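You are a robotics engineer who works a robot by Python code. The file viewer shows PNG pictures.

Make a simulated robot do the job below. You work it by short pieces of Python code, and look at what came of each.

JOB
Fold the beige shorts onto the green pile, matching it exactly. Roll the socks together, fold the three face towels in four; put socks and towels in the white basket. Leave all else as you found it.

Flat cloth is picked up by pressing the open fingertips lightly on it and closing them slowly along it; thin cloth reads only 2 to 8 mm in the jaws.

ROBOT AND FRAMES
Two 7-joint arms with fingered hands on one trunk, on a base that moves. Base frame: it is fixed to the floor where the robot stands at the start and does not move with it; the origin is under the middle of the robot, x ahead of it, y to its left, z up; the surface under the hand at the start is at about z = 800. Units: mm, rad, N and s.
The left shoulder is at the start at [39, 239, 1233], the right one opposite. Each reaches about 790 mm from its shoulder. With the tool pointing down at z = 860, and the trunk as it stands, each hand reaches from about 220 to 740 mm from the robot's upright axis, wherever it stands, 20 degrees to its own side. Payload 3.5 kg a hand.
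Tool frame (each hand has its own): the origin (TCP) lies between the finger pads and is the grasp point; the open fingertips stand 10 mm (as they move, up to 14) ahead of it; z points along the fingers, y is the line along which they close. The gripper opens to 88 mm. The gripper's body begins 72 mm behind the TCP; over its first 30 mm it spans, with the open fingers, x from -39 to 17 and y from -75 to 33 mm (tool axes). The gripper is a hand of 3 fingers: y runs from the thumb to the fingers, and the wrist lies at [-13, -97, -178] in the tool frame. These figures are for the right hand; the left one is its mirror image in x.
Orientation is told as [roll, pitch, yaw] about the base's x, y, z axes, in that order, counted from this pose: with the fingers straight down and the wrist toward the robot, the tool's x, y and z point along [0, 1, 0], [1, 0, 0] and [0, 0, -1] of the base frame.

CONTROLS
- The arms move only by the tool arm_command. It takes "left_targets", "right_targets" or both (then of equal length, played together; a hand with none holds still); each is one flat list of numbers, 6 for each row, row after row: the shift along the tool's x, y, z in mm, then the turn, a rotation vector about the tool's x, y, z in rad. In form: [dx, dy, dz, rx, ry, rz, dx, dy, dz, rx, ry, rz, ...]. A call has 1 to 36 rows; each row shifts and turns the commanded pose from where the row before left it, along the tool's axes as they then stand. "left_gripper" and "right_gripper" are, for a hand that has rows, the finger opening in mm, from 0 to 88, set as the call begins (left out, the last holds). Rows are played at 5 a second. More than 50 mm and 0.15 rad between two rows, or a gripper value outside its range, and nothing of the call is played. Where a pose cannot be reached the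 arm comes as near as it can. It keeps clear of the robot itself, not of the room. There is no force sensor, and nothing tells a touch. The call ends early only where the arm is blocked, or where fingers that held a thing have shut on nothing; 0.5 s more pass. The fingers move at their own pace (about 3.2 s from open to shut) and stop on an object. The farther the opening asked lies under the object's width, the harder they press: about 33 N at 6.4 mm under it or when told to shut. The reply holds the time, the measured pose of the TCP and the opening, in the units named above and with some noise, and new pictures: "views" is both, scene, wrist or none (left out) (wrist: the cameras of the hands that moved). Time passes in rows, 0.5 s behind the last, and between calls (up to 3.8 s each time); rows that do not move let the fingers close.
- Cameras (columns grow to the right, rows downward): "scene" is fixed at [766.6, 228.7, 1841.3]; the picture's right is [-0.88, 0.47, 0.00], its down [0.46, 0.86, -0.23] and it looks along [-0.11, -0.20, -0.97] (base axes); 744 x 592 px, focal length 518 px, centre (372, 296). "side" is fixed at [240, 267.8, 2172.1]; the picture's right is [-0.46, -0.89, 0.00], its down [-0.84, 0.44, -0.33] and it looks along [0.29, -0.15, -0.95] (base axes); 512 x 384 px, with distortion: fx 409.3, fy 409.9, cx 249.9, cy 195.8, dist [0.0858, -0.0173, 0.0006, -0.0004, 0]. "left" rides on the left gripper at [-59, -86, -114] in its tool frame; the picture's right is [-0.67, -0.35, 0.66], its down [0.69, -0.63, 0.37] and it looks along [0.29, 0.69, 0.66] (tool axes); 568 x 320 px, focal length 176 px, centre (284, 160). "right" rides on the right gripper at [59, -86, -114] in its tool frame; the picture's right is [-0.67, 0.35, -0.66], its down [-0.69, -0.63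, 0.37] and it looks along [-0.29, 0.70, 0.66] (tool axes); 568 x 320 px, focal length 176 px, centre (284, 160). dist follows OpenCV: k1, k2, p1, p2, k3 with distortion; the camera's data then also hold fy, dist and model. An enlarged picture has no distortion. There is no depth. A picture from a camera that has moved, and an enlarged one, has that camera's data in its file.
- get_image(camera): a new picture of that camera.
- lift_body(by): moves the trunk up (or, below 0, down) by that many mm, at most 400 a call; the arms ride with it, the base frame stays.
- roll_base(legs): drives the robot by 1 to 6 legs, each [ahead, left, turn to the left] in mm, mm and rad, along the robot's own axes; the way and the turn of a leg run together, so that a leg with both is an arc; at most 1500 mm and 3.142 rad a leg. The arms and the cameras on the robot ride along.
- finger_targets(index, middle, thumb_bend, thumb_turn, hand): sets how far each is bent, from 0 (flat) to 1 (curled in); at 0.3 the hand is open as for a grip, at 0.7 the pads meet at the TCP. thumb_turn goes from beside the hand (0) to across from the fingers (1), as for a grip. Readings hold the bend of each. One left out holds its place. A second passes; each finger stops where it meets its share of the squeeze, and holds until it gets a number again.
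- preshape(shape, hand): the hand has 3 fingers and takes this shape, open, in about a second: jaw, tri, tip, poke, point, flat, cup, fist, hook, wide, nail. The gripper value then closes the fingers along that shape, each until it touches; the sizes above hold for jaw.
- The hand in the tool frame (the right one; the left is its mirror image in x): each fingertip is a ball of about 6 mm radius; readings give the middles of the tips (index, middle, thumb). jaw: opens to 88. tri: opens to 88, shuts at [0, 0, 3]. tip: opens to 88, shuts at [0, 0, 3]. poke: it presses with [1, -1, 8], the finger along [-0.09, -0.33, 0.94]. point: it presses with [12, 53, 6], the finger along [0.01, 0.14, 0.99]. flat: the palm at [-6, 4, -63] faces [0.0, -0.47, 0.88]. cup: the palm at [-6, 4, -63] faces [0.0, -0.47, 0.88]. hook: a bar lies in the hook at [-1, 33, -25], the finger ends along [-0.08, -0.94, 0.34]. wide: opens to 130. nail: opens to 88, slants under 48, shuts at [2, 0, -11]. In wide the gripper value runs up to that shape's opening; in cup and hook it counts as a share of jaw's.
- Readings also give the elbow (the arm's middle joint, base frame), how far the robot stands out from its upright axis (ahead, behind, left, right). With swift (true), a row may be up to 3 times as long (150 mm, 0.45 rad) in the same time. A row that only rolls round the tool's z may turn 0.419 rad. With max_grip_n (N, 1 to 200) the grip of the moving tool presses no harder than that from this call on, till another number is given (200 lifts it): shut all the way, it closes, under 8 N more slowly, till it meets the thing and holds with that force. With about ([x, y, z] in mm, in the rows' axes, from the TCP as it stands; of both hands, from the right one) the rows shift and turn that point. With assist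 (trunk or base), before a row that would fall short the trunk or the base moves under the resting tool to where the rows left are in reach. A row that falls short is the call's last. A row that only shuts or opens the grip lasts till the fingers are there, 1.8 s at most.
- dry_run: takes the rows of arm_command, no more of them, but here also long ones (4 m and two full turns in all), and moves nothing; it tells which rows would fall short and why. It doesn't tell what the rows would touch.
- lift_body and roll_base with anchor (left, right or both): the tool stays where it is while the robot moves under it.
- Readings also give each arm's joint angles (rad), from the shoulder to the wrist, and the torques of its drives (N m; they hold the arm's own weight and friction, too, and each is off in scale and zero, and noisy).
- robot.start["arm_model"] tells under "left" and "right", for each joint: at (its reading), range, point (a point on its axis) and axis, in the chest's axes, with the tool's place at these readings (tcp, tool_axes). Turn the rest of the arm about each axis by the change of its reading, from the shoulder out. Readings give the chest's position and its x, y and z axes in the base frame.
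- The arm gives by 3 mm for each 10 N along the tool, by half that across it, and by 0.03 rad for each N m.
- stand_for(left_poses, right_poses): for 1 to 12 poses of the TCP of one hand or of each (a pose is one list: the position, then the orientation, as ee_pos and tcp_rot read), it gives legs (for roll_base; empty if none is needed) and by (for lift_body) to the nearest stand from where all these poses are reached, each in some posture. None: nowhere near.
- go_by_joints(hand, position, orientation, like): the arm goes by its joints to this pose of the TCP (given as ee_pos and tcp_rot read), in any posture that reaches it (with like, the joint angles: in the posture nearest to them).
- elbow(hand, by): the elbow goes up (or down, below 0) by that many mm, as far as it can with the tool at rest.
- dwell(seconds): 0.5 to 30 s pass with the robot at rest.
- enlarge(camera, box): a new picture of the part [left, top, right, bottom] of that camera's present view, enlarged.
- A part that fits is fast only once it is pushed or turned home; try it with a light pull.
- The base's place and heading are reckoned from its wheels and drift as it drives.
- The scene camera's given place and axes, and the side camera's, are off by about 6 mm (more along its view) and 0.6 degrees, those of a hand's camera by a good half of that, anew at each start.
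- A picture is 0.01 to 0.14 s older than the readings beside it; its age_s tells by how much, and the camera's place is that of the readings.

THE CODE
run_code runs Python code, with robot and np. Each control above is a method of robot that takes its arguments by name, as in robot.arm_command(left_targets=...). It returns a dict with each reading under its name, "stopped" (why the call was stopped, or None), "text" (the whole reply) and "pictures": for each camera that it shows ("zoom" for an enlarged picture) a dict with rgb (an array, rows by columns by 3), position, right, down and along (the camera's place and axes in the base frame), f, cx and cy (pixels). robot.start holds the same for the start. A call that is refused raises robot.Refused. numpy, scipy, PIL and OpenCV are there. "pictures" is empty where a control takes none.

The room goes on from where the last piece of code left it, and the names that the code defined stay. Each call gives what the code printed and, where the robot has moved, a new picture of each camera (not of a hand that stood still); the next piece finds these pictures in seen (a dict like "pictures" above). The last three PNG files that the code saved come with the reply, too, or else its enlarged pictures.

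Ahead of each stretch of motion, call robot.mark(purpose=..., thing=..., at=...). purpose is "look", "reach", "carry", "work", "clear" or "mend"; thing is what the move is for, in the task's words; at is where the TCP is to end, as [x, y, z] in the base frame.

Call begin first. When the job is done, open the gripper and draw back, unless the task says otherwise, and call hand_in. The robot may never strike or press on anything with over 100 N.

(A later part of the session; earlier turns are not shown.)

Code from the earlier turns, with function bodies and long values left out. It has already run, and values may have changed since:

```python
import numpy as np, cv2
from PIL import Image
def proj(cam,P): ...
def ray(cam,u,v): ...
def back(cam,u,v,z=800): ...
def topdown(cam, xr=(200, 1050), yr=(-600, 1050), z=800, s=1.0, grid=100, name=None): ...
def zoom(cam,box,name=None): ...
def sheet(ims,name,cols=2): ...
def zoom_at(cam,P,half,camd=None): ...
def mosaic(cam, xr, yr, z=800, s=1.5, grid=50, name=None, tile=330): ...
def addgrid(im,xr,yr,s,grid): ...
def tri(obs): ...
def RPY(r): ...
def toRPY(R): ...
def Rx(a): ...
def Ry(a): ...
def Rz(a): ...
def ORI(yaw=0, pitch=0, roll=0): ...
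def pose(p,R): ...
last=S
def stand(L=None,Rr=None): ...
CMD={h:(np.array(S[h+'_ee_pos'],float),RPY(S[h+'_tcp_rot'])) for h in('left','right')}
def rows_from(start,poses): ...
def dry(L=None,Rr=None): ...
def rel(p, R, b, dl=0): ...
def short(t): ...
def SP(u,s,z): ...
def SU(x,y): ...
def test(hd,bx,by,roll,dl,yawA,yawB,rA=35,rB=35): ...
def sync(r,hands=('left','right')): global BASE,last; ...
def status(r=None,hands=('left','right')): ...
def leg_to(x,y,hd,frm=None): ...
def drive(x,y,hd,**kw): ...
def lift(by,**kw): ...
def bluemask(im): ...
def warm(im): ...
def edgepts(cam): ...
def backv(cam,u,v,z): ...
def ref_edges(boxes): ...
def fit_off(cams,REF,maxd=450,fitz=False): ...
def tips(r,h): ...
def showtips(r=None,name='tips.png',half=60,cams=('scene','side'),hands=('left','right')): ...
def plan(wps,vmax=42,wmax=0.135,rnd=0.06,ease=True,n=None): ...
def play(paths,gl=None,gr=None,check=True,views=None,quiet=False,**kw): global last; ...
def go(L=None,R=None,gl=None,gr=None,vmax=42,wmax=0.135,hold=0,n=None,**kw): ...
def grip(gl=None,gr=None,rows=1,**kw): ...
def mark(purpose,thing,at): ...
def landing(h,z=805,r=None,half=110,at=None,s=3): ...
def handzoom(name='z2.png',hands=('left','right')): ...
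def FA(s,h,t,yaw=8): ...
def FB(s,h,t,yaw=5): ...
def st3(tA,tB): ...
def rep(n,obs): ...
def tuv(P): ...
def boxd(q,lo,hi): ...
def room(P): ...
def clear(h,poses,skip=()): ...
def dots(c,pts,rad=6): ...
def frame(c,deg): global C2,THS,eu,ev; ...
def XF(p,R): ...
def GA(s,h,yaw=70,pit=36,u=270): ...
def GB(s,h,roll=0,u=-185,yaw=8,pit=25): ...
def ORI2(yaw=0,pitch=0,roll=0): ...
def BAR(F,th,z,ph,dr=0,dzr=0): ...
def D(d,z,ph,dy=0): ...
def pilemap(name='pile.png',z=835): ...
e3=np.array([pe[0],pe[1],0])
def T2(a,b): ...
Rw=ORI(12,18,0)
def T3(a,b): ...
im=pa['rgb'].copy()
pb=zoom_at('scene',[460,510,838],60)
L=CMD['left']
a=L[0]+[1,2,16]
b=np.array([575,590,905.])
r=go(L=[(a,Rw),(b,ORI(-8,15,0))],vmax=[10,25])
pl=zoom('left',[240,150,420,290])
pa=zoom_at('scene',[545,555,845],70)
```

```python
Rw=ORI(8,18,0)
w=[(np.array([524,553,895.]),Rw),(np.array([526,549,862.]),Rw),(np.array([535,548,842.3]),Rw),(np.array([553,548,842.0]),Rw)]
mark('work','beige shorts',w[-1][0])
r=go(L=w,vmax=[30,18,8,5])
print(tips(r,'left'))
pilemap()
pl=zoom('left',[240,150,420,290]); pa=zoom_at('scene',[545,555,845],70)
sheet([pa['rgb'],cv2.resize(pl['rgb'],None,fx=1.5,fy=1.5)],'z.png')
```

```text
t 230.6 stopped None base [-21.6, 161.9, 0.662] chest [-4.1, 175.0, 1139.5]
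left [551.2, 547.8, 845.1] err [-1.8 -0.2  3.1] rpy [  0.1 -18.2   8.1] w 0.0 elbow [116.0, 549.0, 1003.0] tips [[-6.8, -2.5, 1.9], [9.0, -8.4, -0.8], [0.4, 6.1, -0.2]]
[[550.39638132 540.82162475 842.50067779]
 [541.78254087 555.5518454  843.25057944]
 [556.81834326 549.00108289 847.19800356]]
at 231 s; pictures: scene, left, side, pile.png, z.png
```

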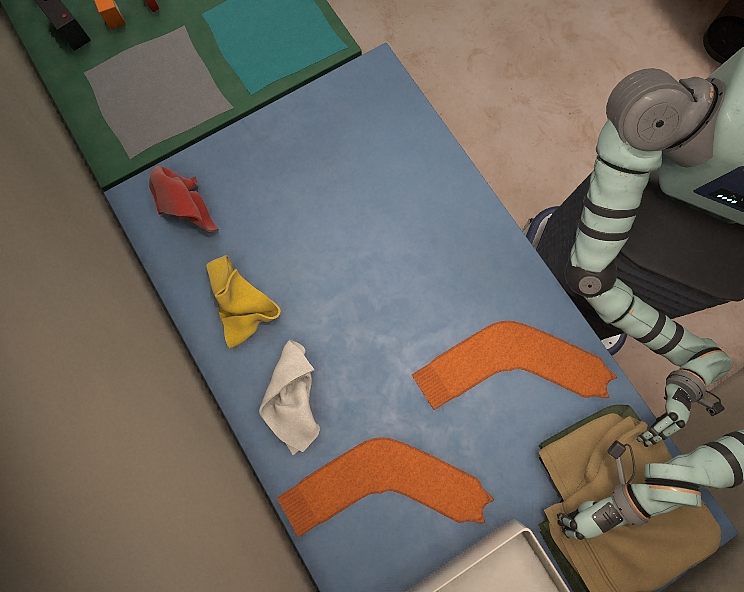

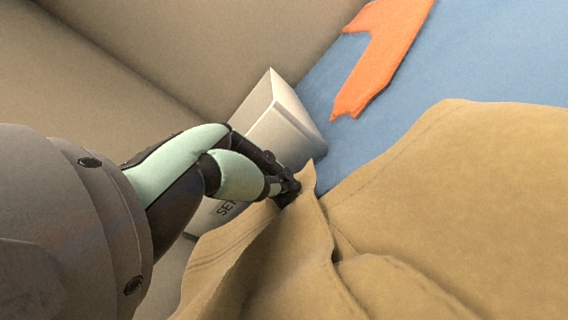

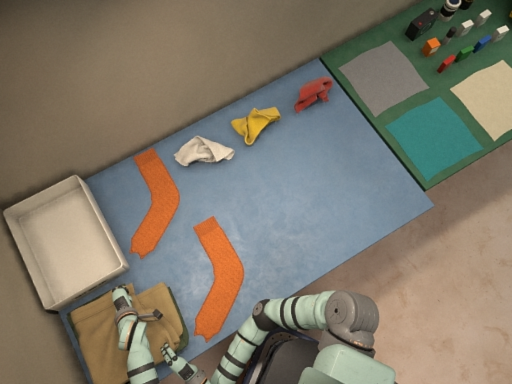

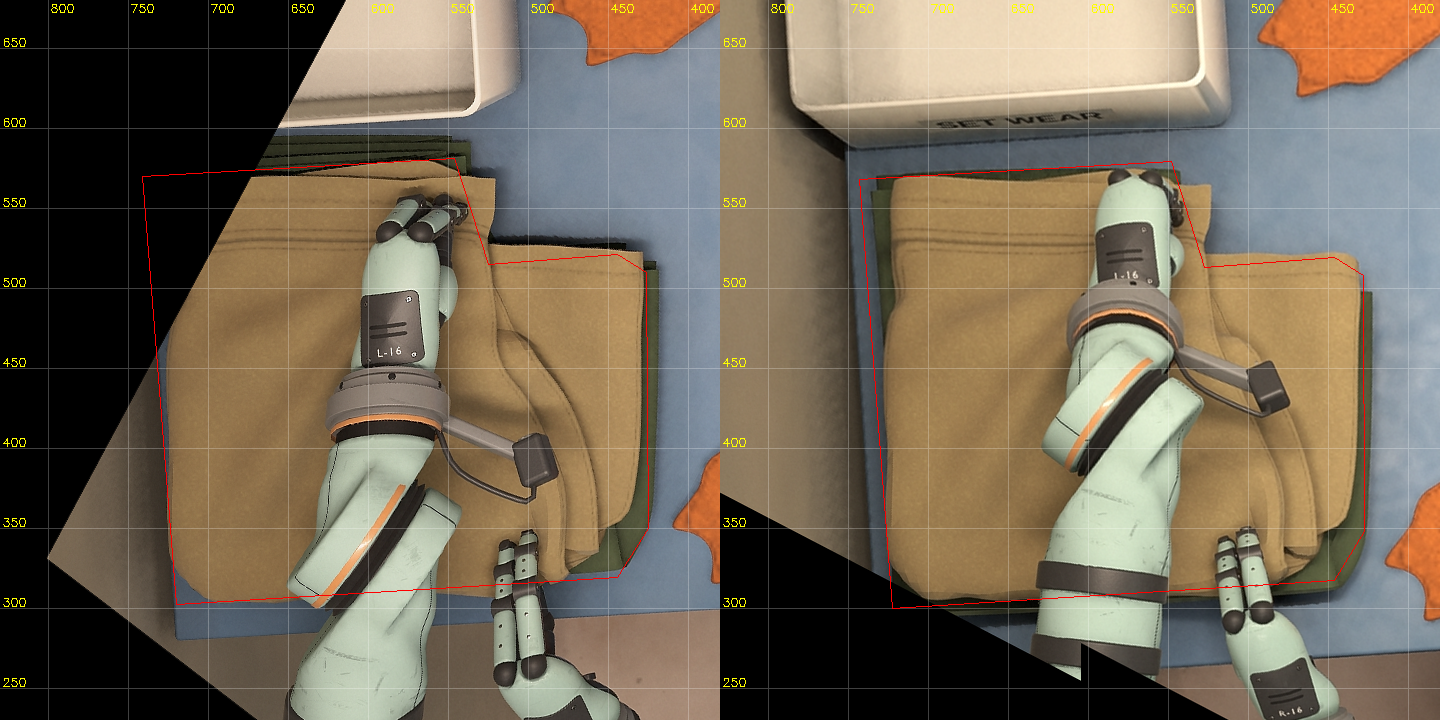

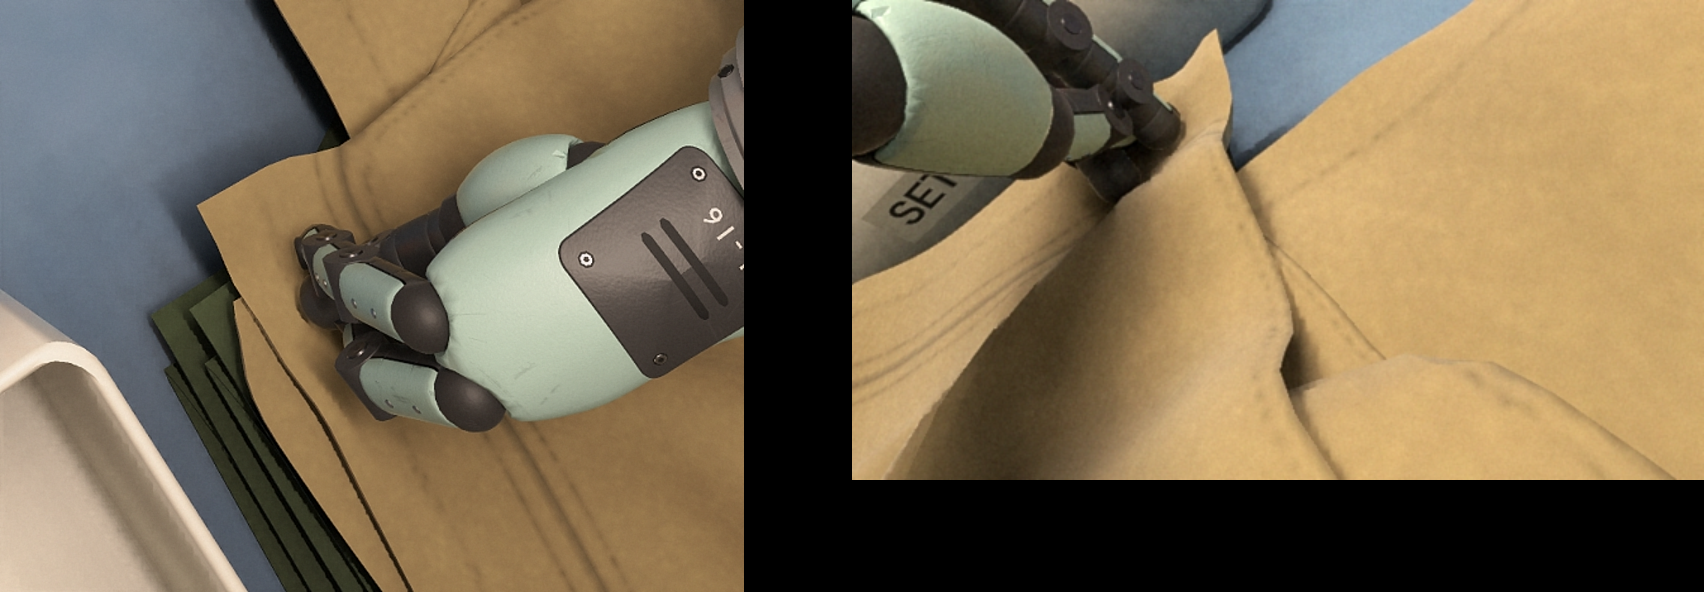

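```python
L=CMD['left']
w=[(L[0]+[10,11,-0.3],Rw)]
r=go(L=w,vmax=4)
print(tips(r,'left'))
pilemap()
pl=zoom('left',[200,150,420,310]); pa=zoom_at('scene',[545,555,845],70)
sheet([pa['rgb'],cv2.resize(pl['rgb'],None,fx=1.5,fy=1.5)],'z.png')
```

```text
t 232.2 stopped None base [-21.5, 161.9, 0.661] chest [-4.1, 174.3, 1139.6]
left [561.9, 556.9, 844.9] err [-1.1 -2.1  3.2] rpy [  0.  -18.2   8.1] w 0.0 elbow [127.0, 542.0, 1014.0] tips [[-8.0, -1.3, 2.1], [7.9, -9.3, -0.9], [0.0, 5.3, 0.3]]
[[562.45178458 548.89813323 842.49882073]
 [551.76512273 563.44062206 842.84706899]
 [566.97718109 557.62066472 846.27217875]]
at 233 s; pictures: scene, left, side, pile.png, z.png
```

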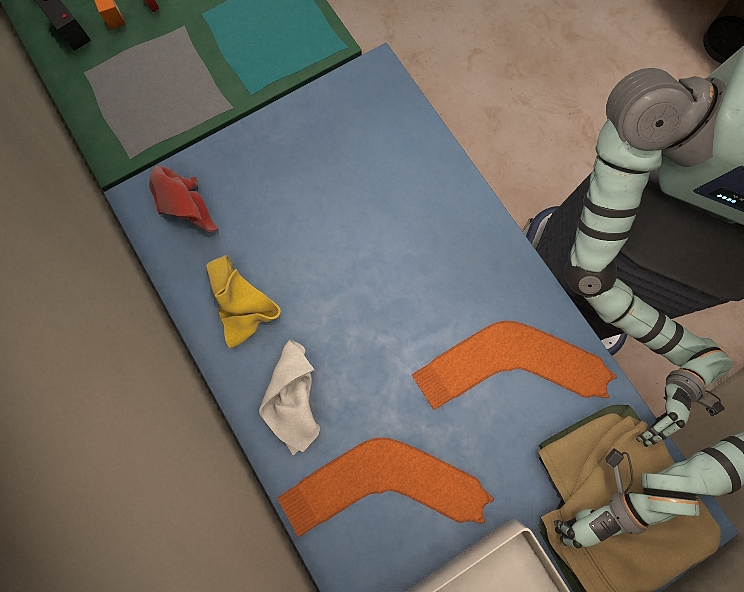

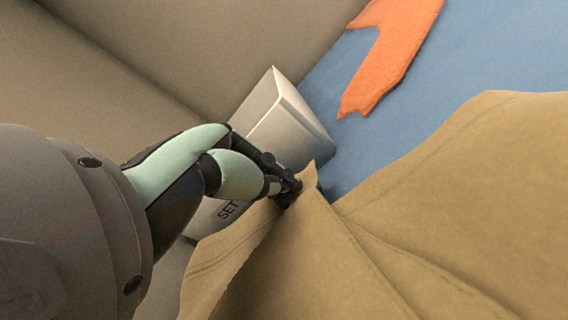

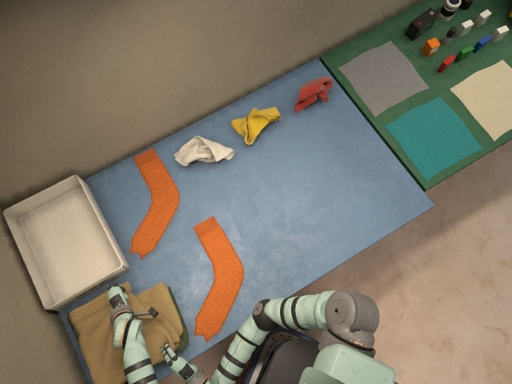

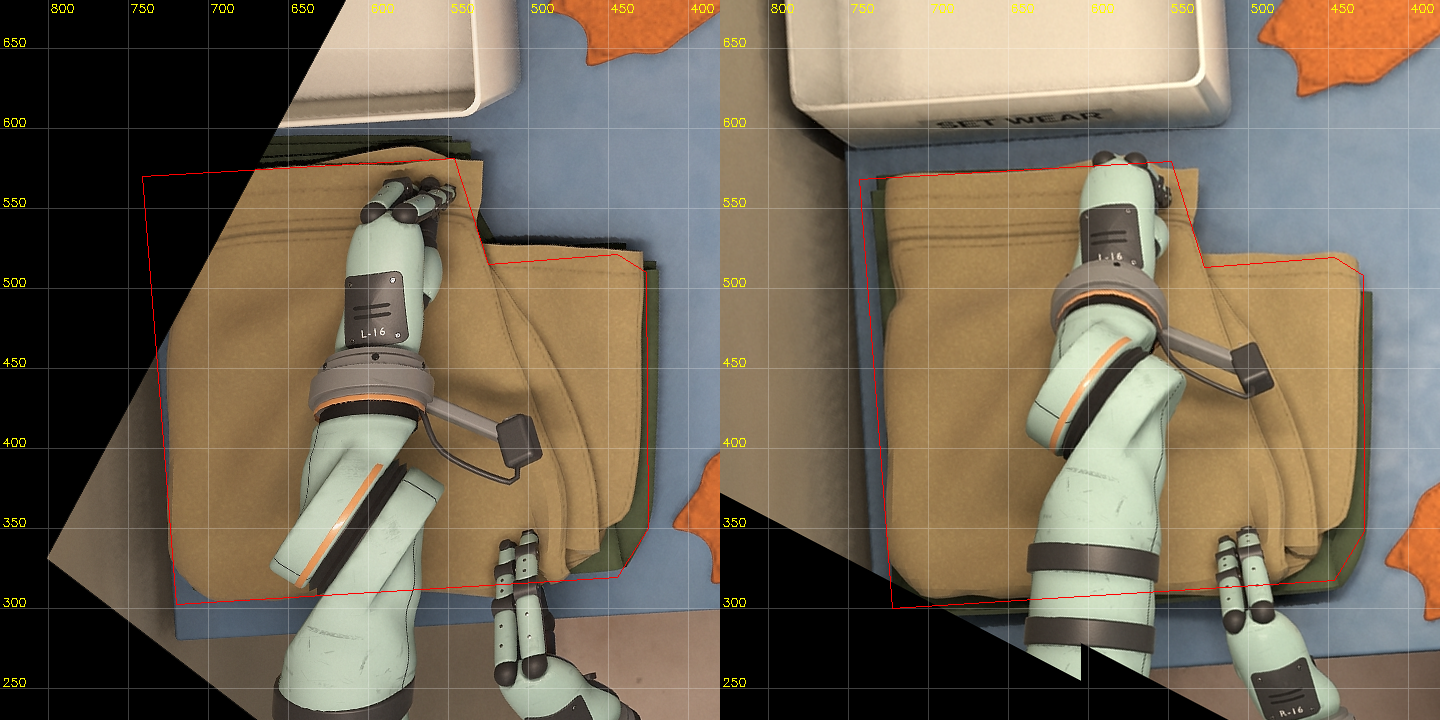

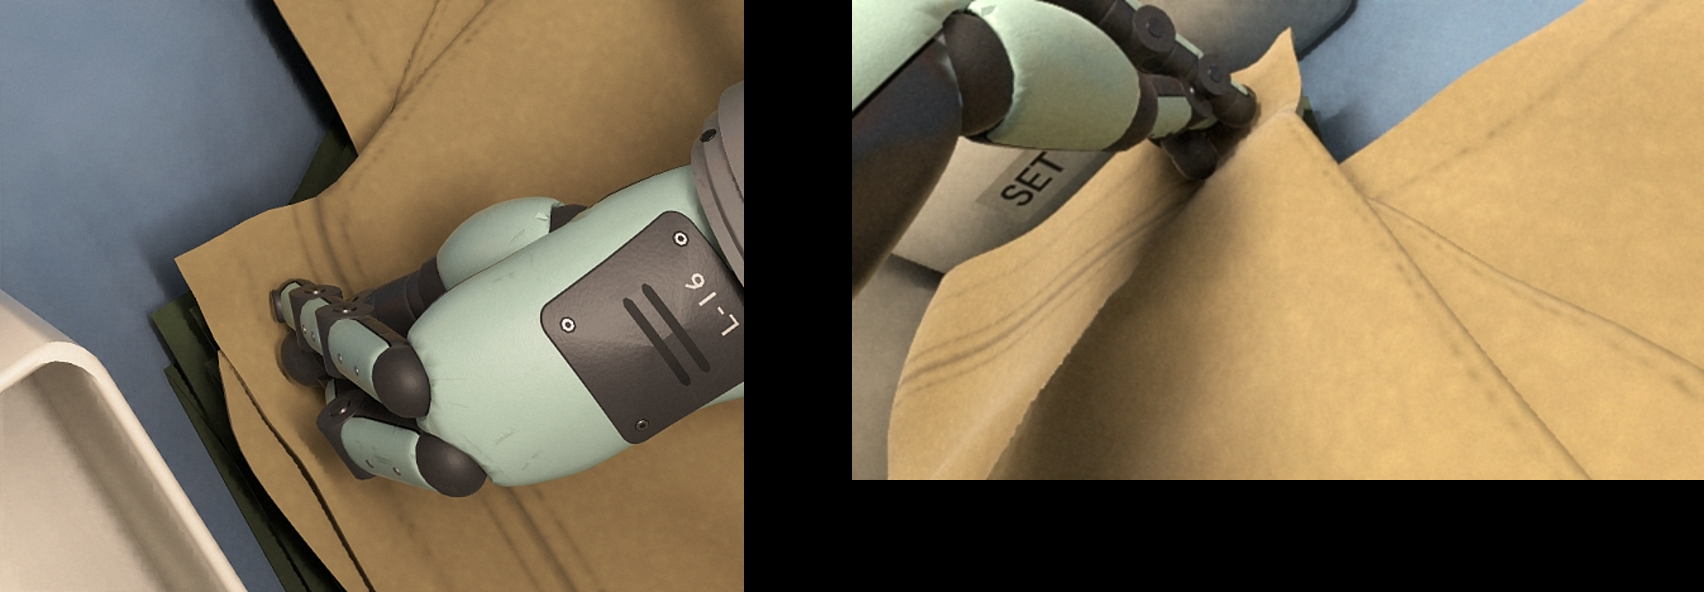

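```python
L=CMD['left']; R=CMD['right']
mark('clear','beige shorts',[470,600,960])
pL=plan({'left':[(L[0]+[0,0,18],Rw),(np.array([480,600,960.]),ORI(8,18,0))]},vmax=[10,36])['left']
n=len(pL); print(n)
pR=[(R[0]+np.array([0,0,5.])*min(1,(i+1)/3),R[1]) for i in range(n)]
r=play({'left':pL,'right':pR},gl=30,gr=28)
handzoom(hands=('right',))
pilemap()
```

```text
8
t 235.4 stopped None base [-21.5, 161.9, 0.662] chest [-3.0, 175.9, 1139.5]
left [479.3, 599.5, 960.6] err [-0.7 -0.5  0.6] rpy [  0.  -18.2   8.1] w 28.6 elbow [54.0, 626.0, 1027.0] tips [[-5.6, 20.7, 3.3], [10.5, 20.6, 4.0], [-0.5, -21.3, 2.8]]
right [348.1, 500.8, 861.7] err [-0.2  0.3  0.7] rpy [ 13.  -65.    3.6] w 28.2 elbow [283.0, 183.0, 905.0] tips [[5.3, 19.9, 2.5], [-8.3, 20.4, 3.7], [0.0, -21.0, 2.9]]
at 235 s; pictures: scene, right, left, side, z2.png, pile.png
```

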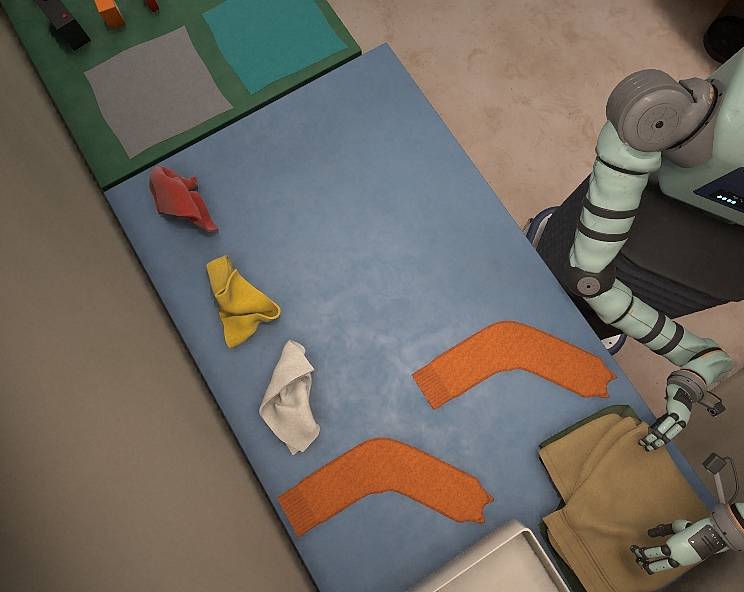

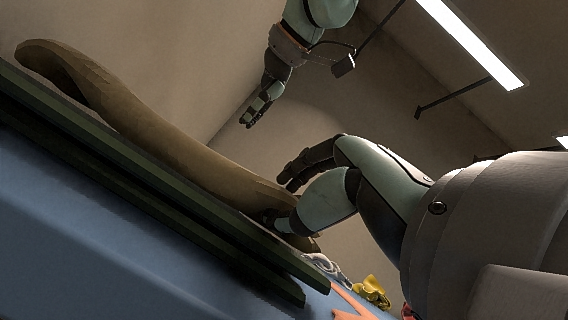

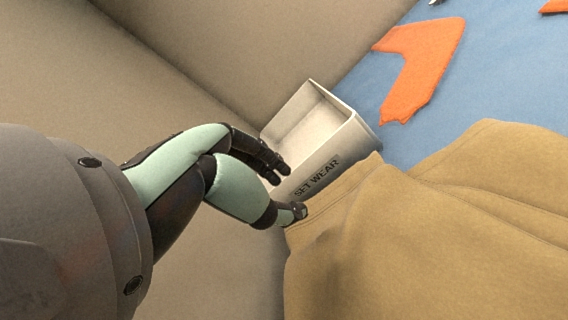

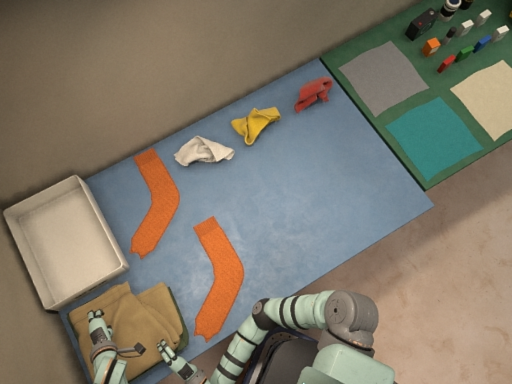

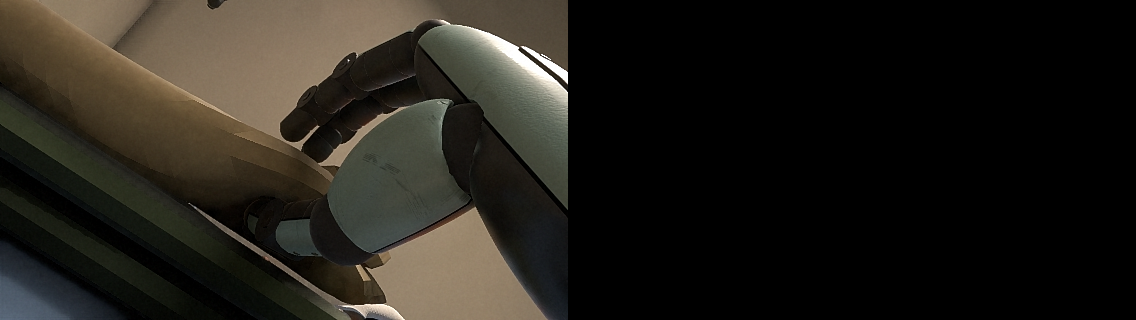

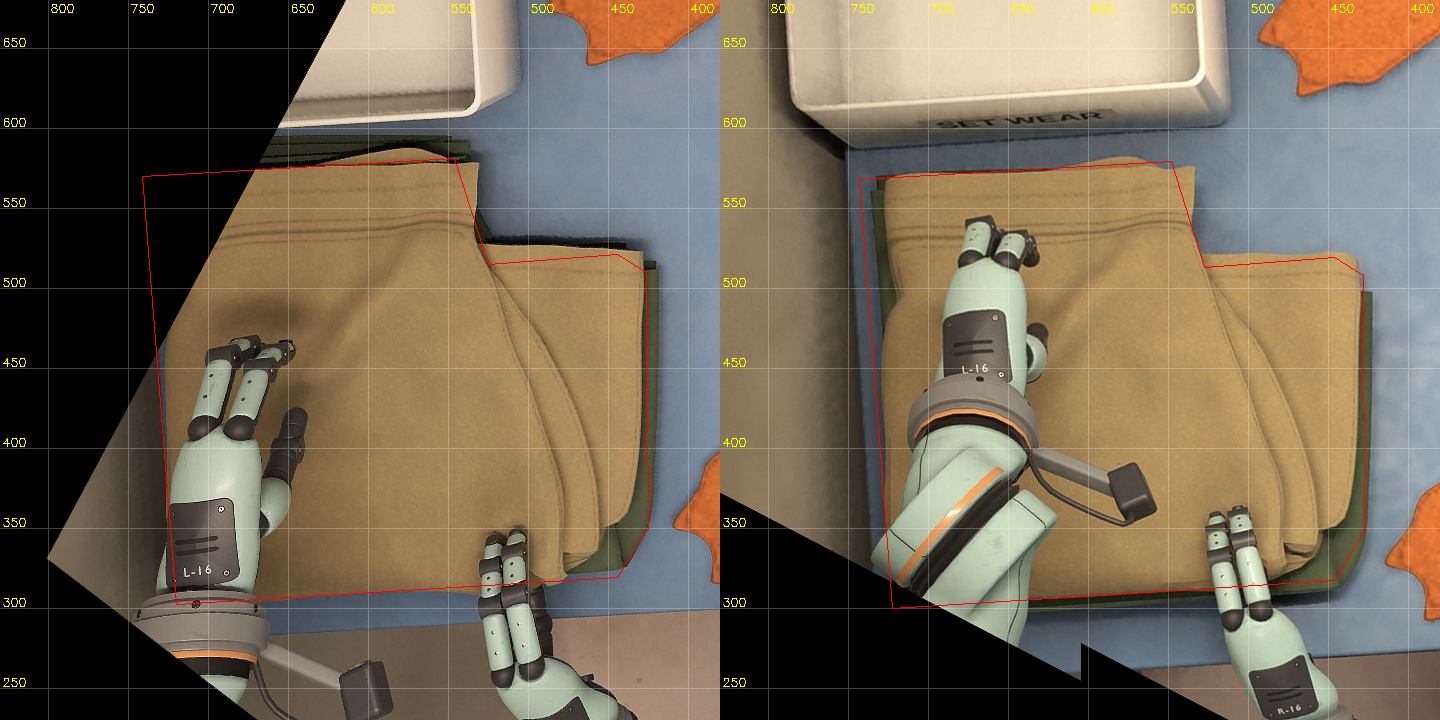

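```python
L=CMD['left']; R=CMD['right']
Rp=ORI(4,14,12)
w=[(np.array([350,672,925.]),Rp),(np.array([337,684,880.]),Rp),(np.array([337,686,857.]),Rp)]
p=plan({'left':w},vmax=[40,25,9])
print(clear('left',p['left']),dry(L=p['left']))
wr=[(R[0]-e3*45+[0,0,0],R[1]),(R[0]-e3*52+[0,-5,60],R[1])]
print(dry(Rr=wr))
```

```text
(20, 10, 'wrist', 'wallL') every row is in reach
left fingertips at the last pose, as now bent (base frame): [[358.0, 682.0, 858.0], [357.0, 696.0, 861.0], [316.0, 685.0, 851.0]]
every row is in reach
right fingertips at the last pose, as now bent (base frame): [[306.0, 499.0, 939.0], [309.0, 485.0, 938.0], [290.0, 493.0, 901.0]]
at 235 s; pictures: scene, side
```

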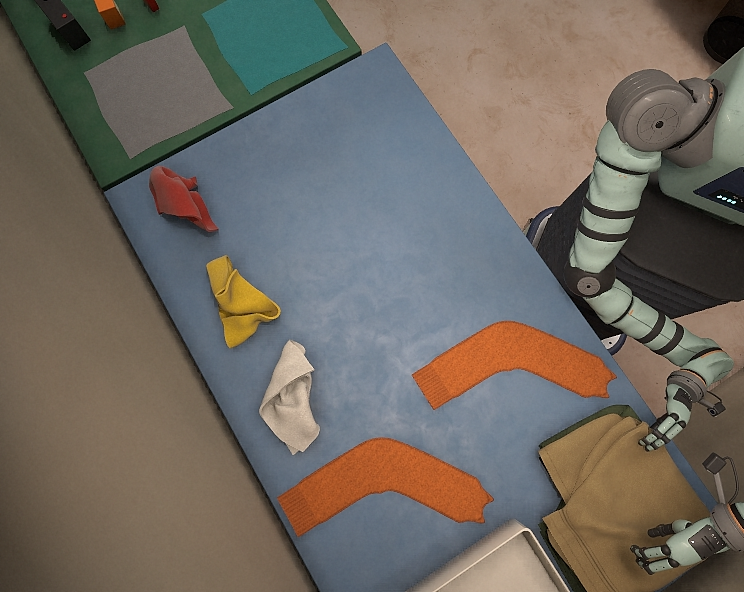

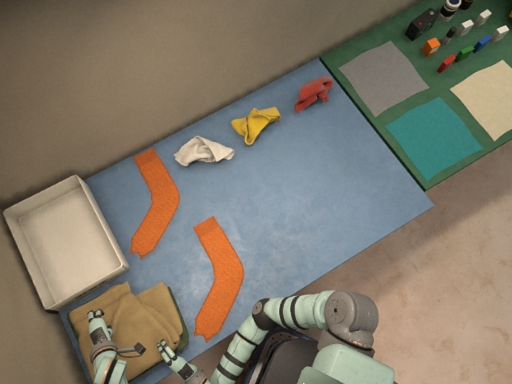

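```python
Rp=ORI(4,7,12)
w=[(np.array([355,672,925.]),Rp),(np.array([343,683,882.]),Rp),(np.array([343,685,855.]),Rp)]
p=plan({'left':w},vmax=[40,25,9]); print(clear('left',p['left']))
mark('work','beige shorts',w[-1][0])
r=play(p); print(tips(r,'left'))
wr=[(R[0]-e3*44+[0,0,0],R[1])]
mark('clear','beige shorts',wr[-1][0])
r=go(R=wr,vmax=13)
pilemap()
```

```text
(25, 10, 'wrist', 'wallL')
STOPPED stopped in row 6 (left hand): the arm was blocked; the commanded pose is now the measured one
t 237.0 stopped stopped in row 6 (left hand): the arm was blocked; the commanded pose is now the measured one base [-21.5, 161.9, 0.662] chest [-3.3, 175.8, 1139.2]
left [372.0, 660.5, 928.1] err [ 29.  -24.5  73.1] rpy [10.2 -9.   3.4] w 28.6 elbow [-32.0, 669.0, 1034.0] tips [[-5.6, 20.7, 3.3], [10.5, 20.6, 4.0], [-0.5, -21.3, 2.8]]
[[393.36207071 656.82602263 927.14930276]
 [391.98440084 672.74204065 929.26883014]
 [351.44231008 659.28936575 921.96031355]]
t 238.5 stopped None base [-21.5, 161.9, 0.661] chest [-3.6, 176.0, 1139.3]
right [304.1, 497.8, 862.0] err [-0.3  0.2  1. ] rpy [ 13.  -65.    3.6] w 27.9 elbow [252.0, 185.0, 895.0] tips [[5.3, 19.9, 2.5], [-8.3, 20.4, 3.7], [0.0, -21.0, 2.9]]
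at 239 s; pictures: scene, right, left, side, pile.png
```

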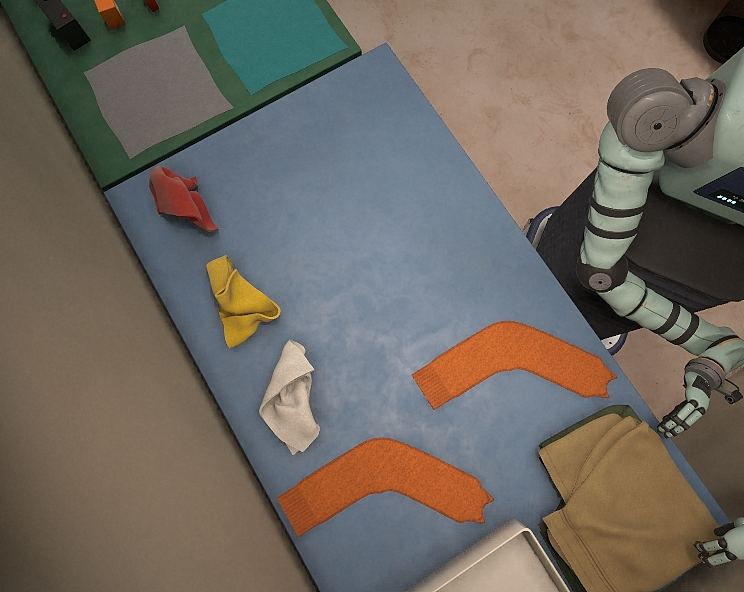

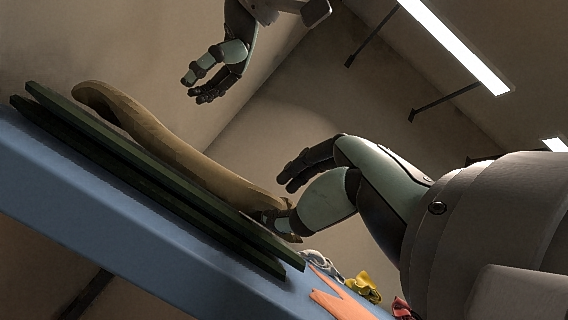

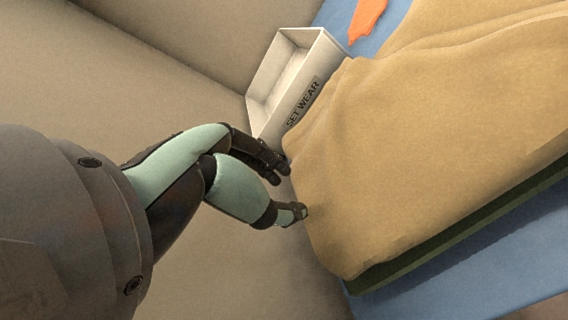

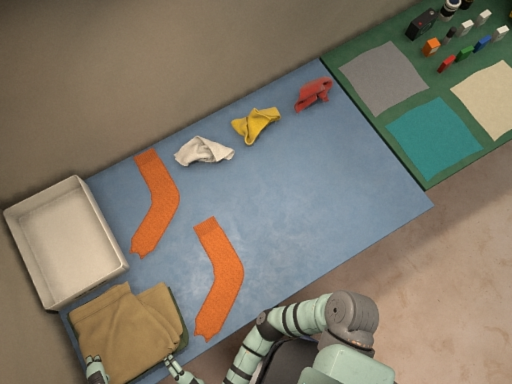

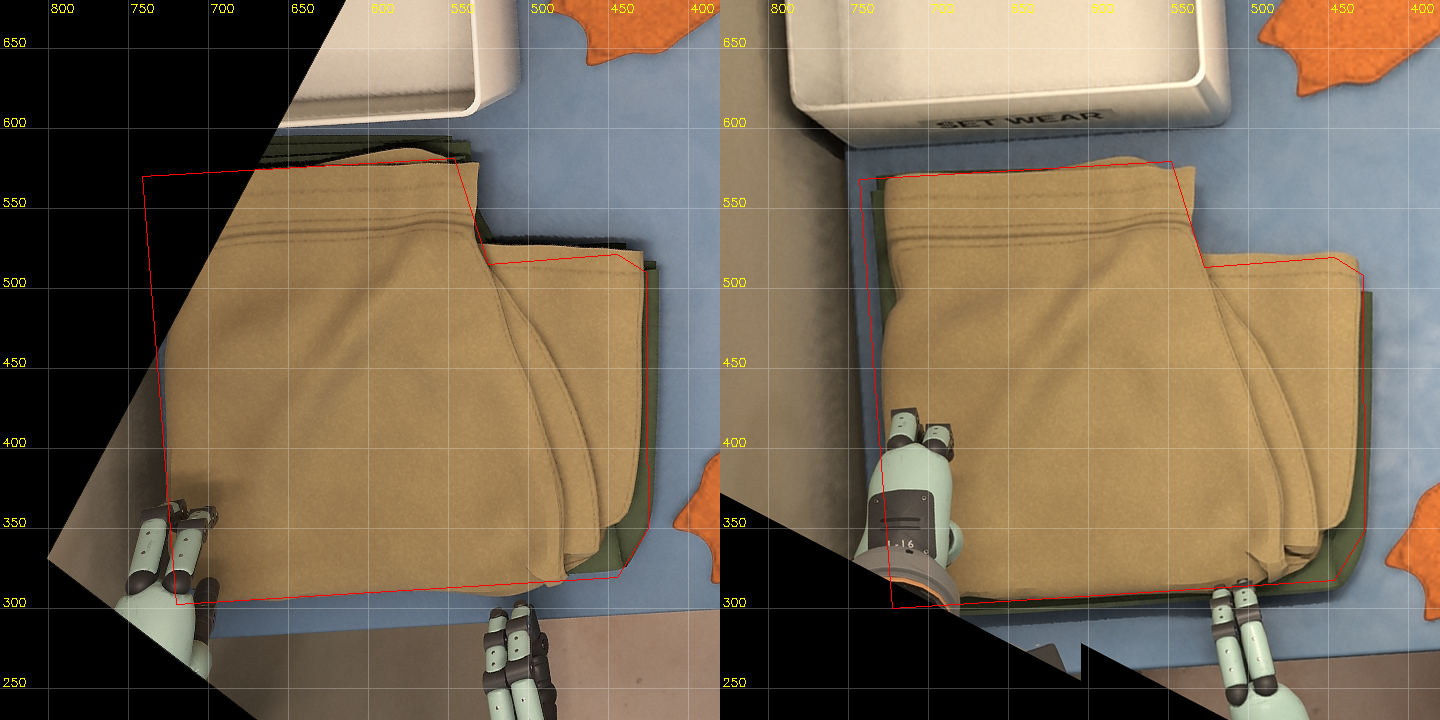

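```python
sync(last,['left'])
mark('mend','beige shorts',CMD['left'][0])
r=robot.elbow(hand='left',by=-120); sync(r,['left']); status(r)
print(r['text'][:1500])
```

```text
t 239.9 stopped None base [-21.5, 161.9, 0.662] chest [-3.3, 175.8, 1139.2]
left [372.3, 660.7, 927.5] err [0. 0. 0.] rpy [10.  -9.   3.4] w 28.6 elbow [38.0, 540.0, 917.0] tips [[-5.6, 20.7, 3.3], [10.5, 20.6, 4.0], [-0.5, -21.3, 2.8]]
right [304.4, 497.9, 862.0] err [-0.   0.3  1. ] rpy [ 13.  -65.    3.6] w 27.9 elbow [252.0, 185.0, 895.0] tips [[5.3, 19.9, 2.5], [-8.3, 20.4, 3.7], [0.0, -21.0, 2.9]]
time_s: 239.9
left_ee_pos: [372.3, 660.7, 927.5]
left_tcp_rot: [0.175, -0.157, 0.059]
left_grip_width: 28.6
left_shape: jaw
left_bend: [0.56, 0.56, 0.56, 1.0]
left_fingertips: [[-5.6, 20.7, 3.3], [10.5, 20.6, 4.0], [-0.5, -21.3, 2.8]]
left_joint angles: [0.806, 0.19, 0.021, 1.696, 0.93, -1.808, 0.232]
left_joint torques: [13.0, 2.38, 1.24, 4.26, -0.02, 0.43, -0.04]
left_elbow: [38.0, 540.0, 917.0]
right_ee_pos: [304.4, 497.9, 862.0]
right_tcp_rot: [0.227, -1.134, 0.063]
right_grip_width: 27.9
right_shape: jaw
right_bend: [0.58, 0.57, 0.57, 1.0]
right_fingertips: [[5.3, 19.9, 2.5], [-8.3, 20.4, 3.7], [0.0, -21.0, 2.9]]
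right_joint angles: [0.789, -0.126, -1.323, 1.251, -0.26, -2.457, 2.63]
right_joint torques: [5.8, -3.69, 2.3, 4.03, -0.55, -0.44, 0.26]
right_elbow: [252.0, 185.0, 895.0]
trunk travel left (down, up): [-217.0, 238.0]
robot x, y, heading: [-21.5, 161.9, 0.662]
stands out: [660.0, 250.0, 320.0, 310.0]
chest position: [-3.3, 175.8, 1139.2]
chest axes: [[0.7793, 0.6077, -0.153], [-0.615, 0.7885, -0.0009], [0.1201, 0.0948, 0.9882]]
at 240 s; pictures: scene, side
```

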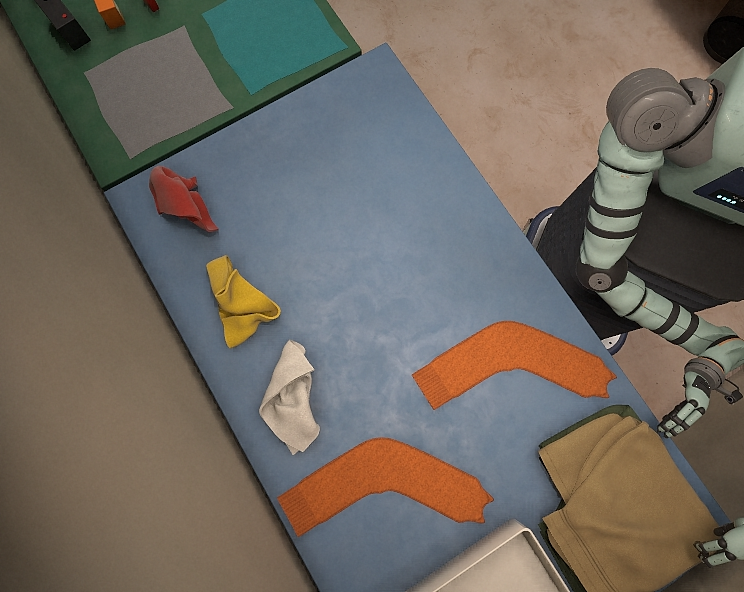

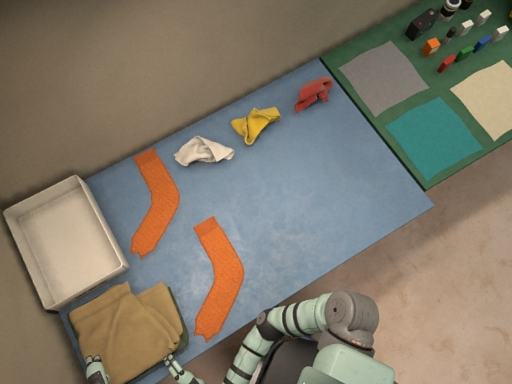

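```python
R=CMD['right']
Rp=ORI(6,22,12)
w=[(np.array([338,680,893.]),Rp),(np.array([332,684,856.]),Rp)]
p=plan({'left':w},vmax=[22,8]); print(clear('left',p['left']),len(p['left']))
mark('work','beige shorts',w[-1][0])
P=p['left']
r=play({'left':P[:4]},gl=8)
assert r['left_elbow'][1]<620 and not r['stopped']
r=play({'left':P[4:]}); print(tips(r,'left'))
zoom('right',[0,40,330,300],'z.png');
```

```text
(24, 8, 'wrist', 'wallL') 9
t 241.2 stopped None base [-21.5, 161.9, 0.661] chest [-3.7, 175.9, 1139.0]
left [337.1, 681.1, 888.1] err [-0.5  0.8  0.1] rpy [ 12.8 -21.2   1.2] w 9.9 elbow [-42.0, 537.0, 879.0] tips [[-4.2, 8.6, 3.1], [9.3, 9.1, 3.5], [0.2, -10.5, 0.9]]
t 242.7 stopped None base [-21.5, 161.9, 0.661] chest [-4.0, 175.4, 1139.0]
left [331.7, 683.7, 857.8] err [-0.3 -0.3  1.8] rpy [ 13.2 -21.5   1.1] w 7.1 elbow [-56.0, 529.0, 872.0] tips [[-5.6, 10.3, 4.0], [9.6, 9.5, 3.5], [-0.5, -9.4, 2.8]]
[[343.26254302 679.37827333 856.76063603]
 [340.79197771 694.01971856 860.14506932]
 [323.99204819 683.70506251 851.71415961]]
at 243 s; pictures: scene, left, side, z.png
```

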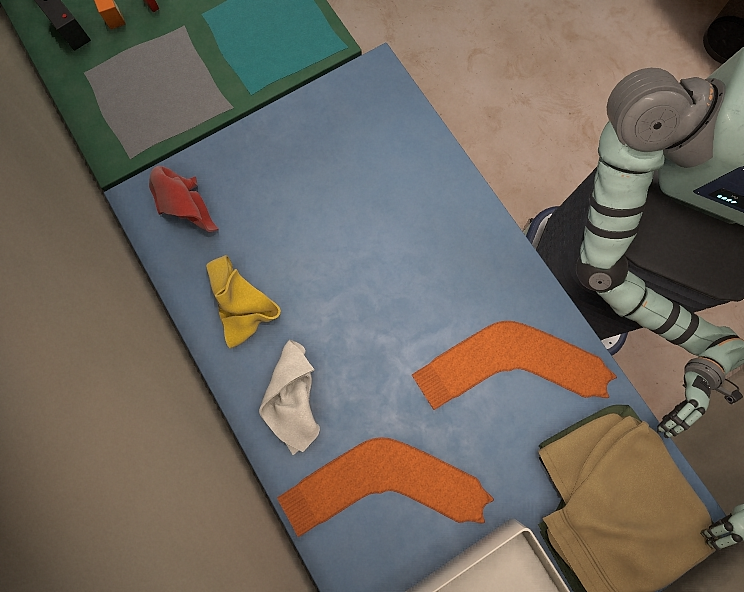

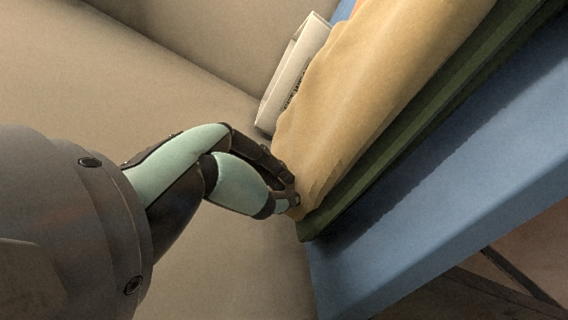

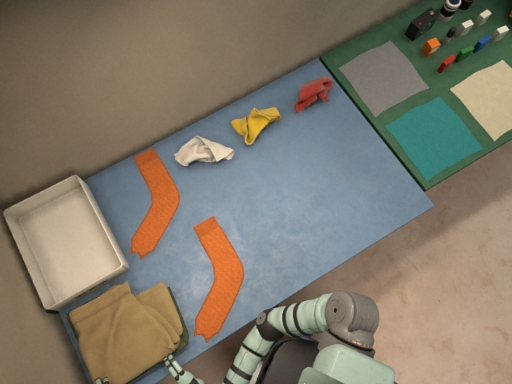

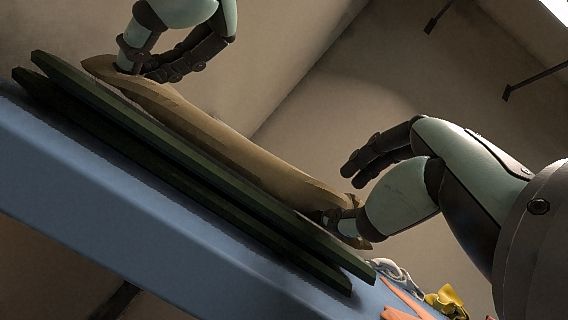

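```python
xr,yr=(250,1050),(120,560)
m=mosaic('scene',xr,yr,z=804,s=1.5,grid=0,tile=230)
Image.fromarray(addgrid(m,xr,yr,1.5,50)).save('socks.png')
hsv=cv2.cvtColor(m,cv2.COLOR_RGB2HSV)
mask=((hsv[...,0]<14)&(hsv[...,1]>170)&(hsv[...,2]>70)).astype(np.uint8)
mask=cv2.morphologyEx(mask,cv2.MORPH_CLOSE,np.ones((5,5)))
cs,_=cv2.findContours(mask,cv2.RETR_EXTERNAL,cv2.CHAIN_APPROX_NONE)
cs=sorted(cs,key=cv2.contourArea)[-2:]
SO=[]
for c in cs:
    P=np.stack([xr[1]-c[:,0,1]/1.5,yr[1]-c[:,0,0]/1.5],1); SO.append(P)
    a=cv2.approxPolyDP(c,4,True)[:,0]; print(cv2.contourArea(c)/2.25,np.stack([xr[1]-a[:,1]/1.5,yr[1]-a[:,0]/1.5],1).round().tolist())
SO.sort(key=lambda P:P[:,0].mean())
from scipy.spatial import cKDTree
def icp(A,B,it=40):
    Rm=np.eye(2); t=B.mean(0)-A.mean(0); T=cKDTree(B)
    for _ in range(it):
        Q=B[T.query(A@Rm.T+t)[1]]; a=A-A.mean(0); q=Q-Q.mean(0)
        th=np.arctan2((a[:,0]*q[:,1]-a[:,1]*q[:,0]).sum(),(a*q).sum()); Rm=np.array([[np.cos(th),-np.sin(th)],[np.sin(th),np.cos(th)]]); t=Q.mean(0)-Rm@A.mean(0)
    return Rm,t,np.degrees(th),T.query(A@Rm.T+t)[0].mean()
SR,St,sth,e=icp(SO[1],SO[0]); print(sth,St,e)
for j in robot.start['arm_model']['right']['joints'] if 'joints' in robot.start['arm_model']['right'] else [robot.start['arm_model']['right']]: print(j)
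zoom('right',[290,240,420,320],'z.png');
```

```text
34866.88888888889 [[657.0, 193.0], [652.0, 273.0], [497.0, 271.0], [469.0, 281.0], [457.0, 289.0], [379.0, 393.0], [361.0, 399.0], [340.0, 415.0], [328.0, 392.0], [303.0, 389.0], [313.0, 338.0], [398.0, 223.0], [434.0, 191.0], [451.0, 184.0], [487.0, 181.0]]
35141.333333333336 [[993.0, 274.0], [989.0, 354.0], [831.0, 352.0], [802.0, 362.0], [786.0, 375.0], [713.0, 473.0], [695.0, 479.0], [672.0, 495.0], [669.0, 482.0], [660.0, 472.0], [637.0, 470.0], [645.0, 442.0], [646.0, 419.0], [721.0, 317.0], [765.0, 273.0], [791.0, 263.0], [824.0, 262.0]]
-0.05653997817016961 [-334.51070273  -79.82051388] 0.44994052548841135
{'at': [0.44209, 0.51382, -0.26913, 2.3829, 1.38492, -2.54801, 1.69768], 'range': [[-1.15192, 2.96706], [-0.40143, 2.56563], [-2.56563, 2.56563], [0.03491, 2.51327], [-2.86234, 2.86234], [-2.86234, 2.86234], [-3.00197, 3.00197]], 'point': [[37.3, -172.5, 1.1], [45.8, -239.4, 3.0], [83.7, -281.3, -67.4], [198.0, -368.9, -224.1], [253.6, -317.5, -165.1], [314.0, -204.5, -18.9], [349.7, -204.6, -60.8]], 'axis': [[-0.0007, -0.9552, 0.2959], [-0.903, -0.1266, -0.4106], [0.4197, -0.4641, -0.78], [0.1516, -0.8115, 0.5644], [0.311, 0.5811, 0.752], [0.9783, 0.1084, 0.1767], [0.6489, -0.0018, -0.7609]], 'slides': [False, False, False, False, False, False, False], 'tcp': [421.5, -192.2, -190.6], 'tool_axes': [[0.0015, 1.0, -0.0011], [0.9982, -0.0014, 0.0603], [0.0603, -0.0011, -0.9982]]}
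at 245 s; pictures: socks.png, z.png
```

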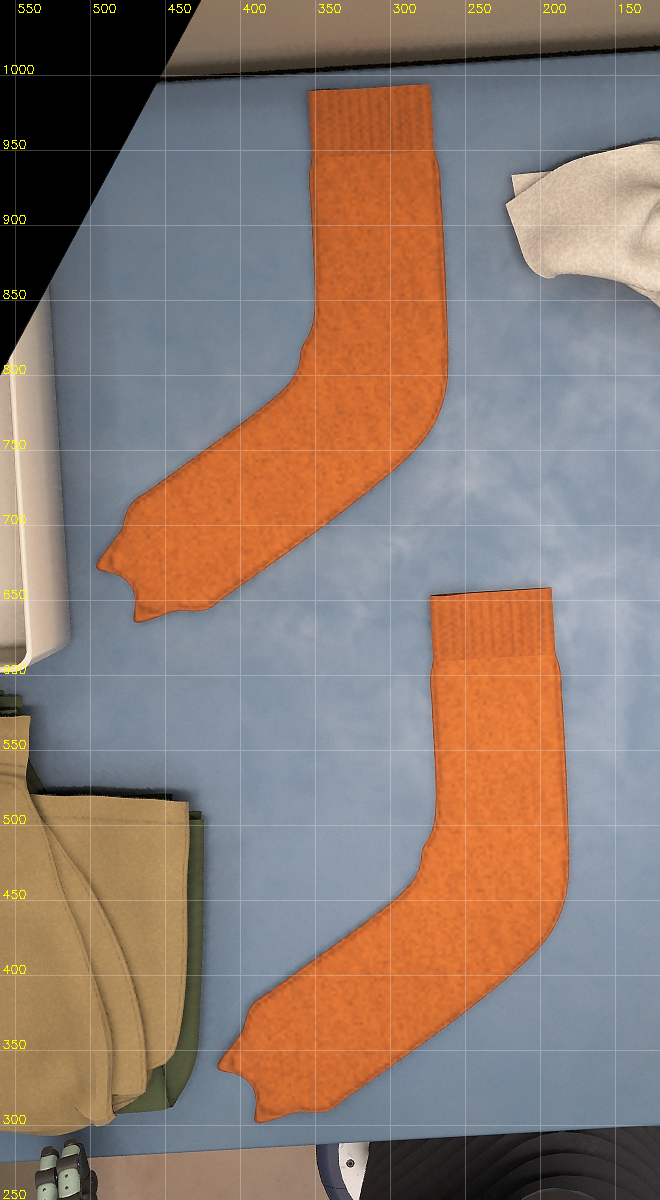

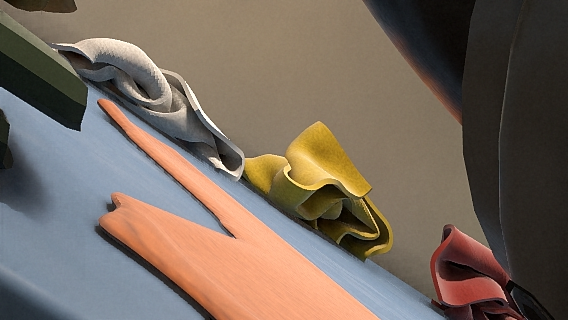

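```python
FL=np.array([686,436,812.]); FR=np.array([835,308,812.]); TS=np.array([-334.5,-80,0])
def ok(t): return 'every row is in reach' in t
def tryp(h,poses,b,dl=0):
    w=[rel(p,R,b,dl) for p,R in poses]
    pre=(w[0][0]+[0,0,120],w[0][1])
    t=dry(L=[pre]+w) if h=='left' else dry(Rr=[pre]+w)
    return 'ok' if ok(t) else t.split('\n')[0][:230]
for b in [(70,150,15),(70,200,15),(80,250,10),(60,120,25),(90,300,5)]:
    print(b)
    for pit in (10,25):
        print('  R',pit,tryp('right',[(FR,ORI(5,pit,0))],b))
    print('  L',tryp('left',[(FL,ORI(-40,5,0))],b))
```

```text
(70, 150, 15)
  R 10 right hand would fall short: row 1, 2 (row 1: the arm is stretched; short by 17.0 mm and 0.052 rad; the last pose is in reach with the trunk moved by -150.0 mm; with assist the robot looks for a place from which the rows are in re
  R 25 right hand would fall short: row 2 (row 2: the arm is stretched; short by 68.0 mm and 0.0 rad; the last pose is in reach with the trunk moved by -100.0 mm; with assist the robot looks for a place from which the rows are in reach)
  L ok
(70, 200, 15)
  R 10 right hand would fall short: row 2 (row 2: the arm is stretched; short by 50.0 mm and 0.0 rad; the last pose is in reach with the trunk moved by -100.0 mm; with assist the robot looks for a place from which the rows are in reach)
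  R 25 ok
  L ok
(80, 250, 10)
  R 10 right hand would fall short: row 2 (row 2: the arm is stretched; short by 9.0 mm and 0.0 rad; the last pose is in reach with the trunk moved by -100.0 mm; with assist the robot looks for a place from which the rows are in reach)
  R 25 ok
  L ok
(60, 120, 25)
  R 10 right hand would fall short: row 2 (row 2: the arm is stretched; short by 90.0 mm and 0.0 rad; the last pose is in reach with the trunk moved by -100.0 mm; with assist the robot looks for a place from which the rows are in reach)
  R 25 right hand would fall short: row 2 (row 2: the arm is stretched; short by 11.0 mm and 0.0 rad; the last pose is in reach with the trunk moved by -100.0 mm; with assist the robot looks for a place from which the rows are in reach)
  L left hand would fall short: row 1, 2 (row 1: the arm is stretched; short by 3.0 mm and 0.017 rad; the last pose is in reach with the trunk moved by -150.0 mm; with assist the robot looks for a place from which the rows are in reac
(90, 300, 5)
  R 10 ok
  R 25 ok
  L ok
at 245 s; pictures: scene, left, side
```

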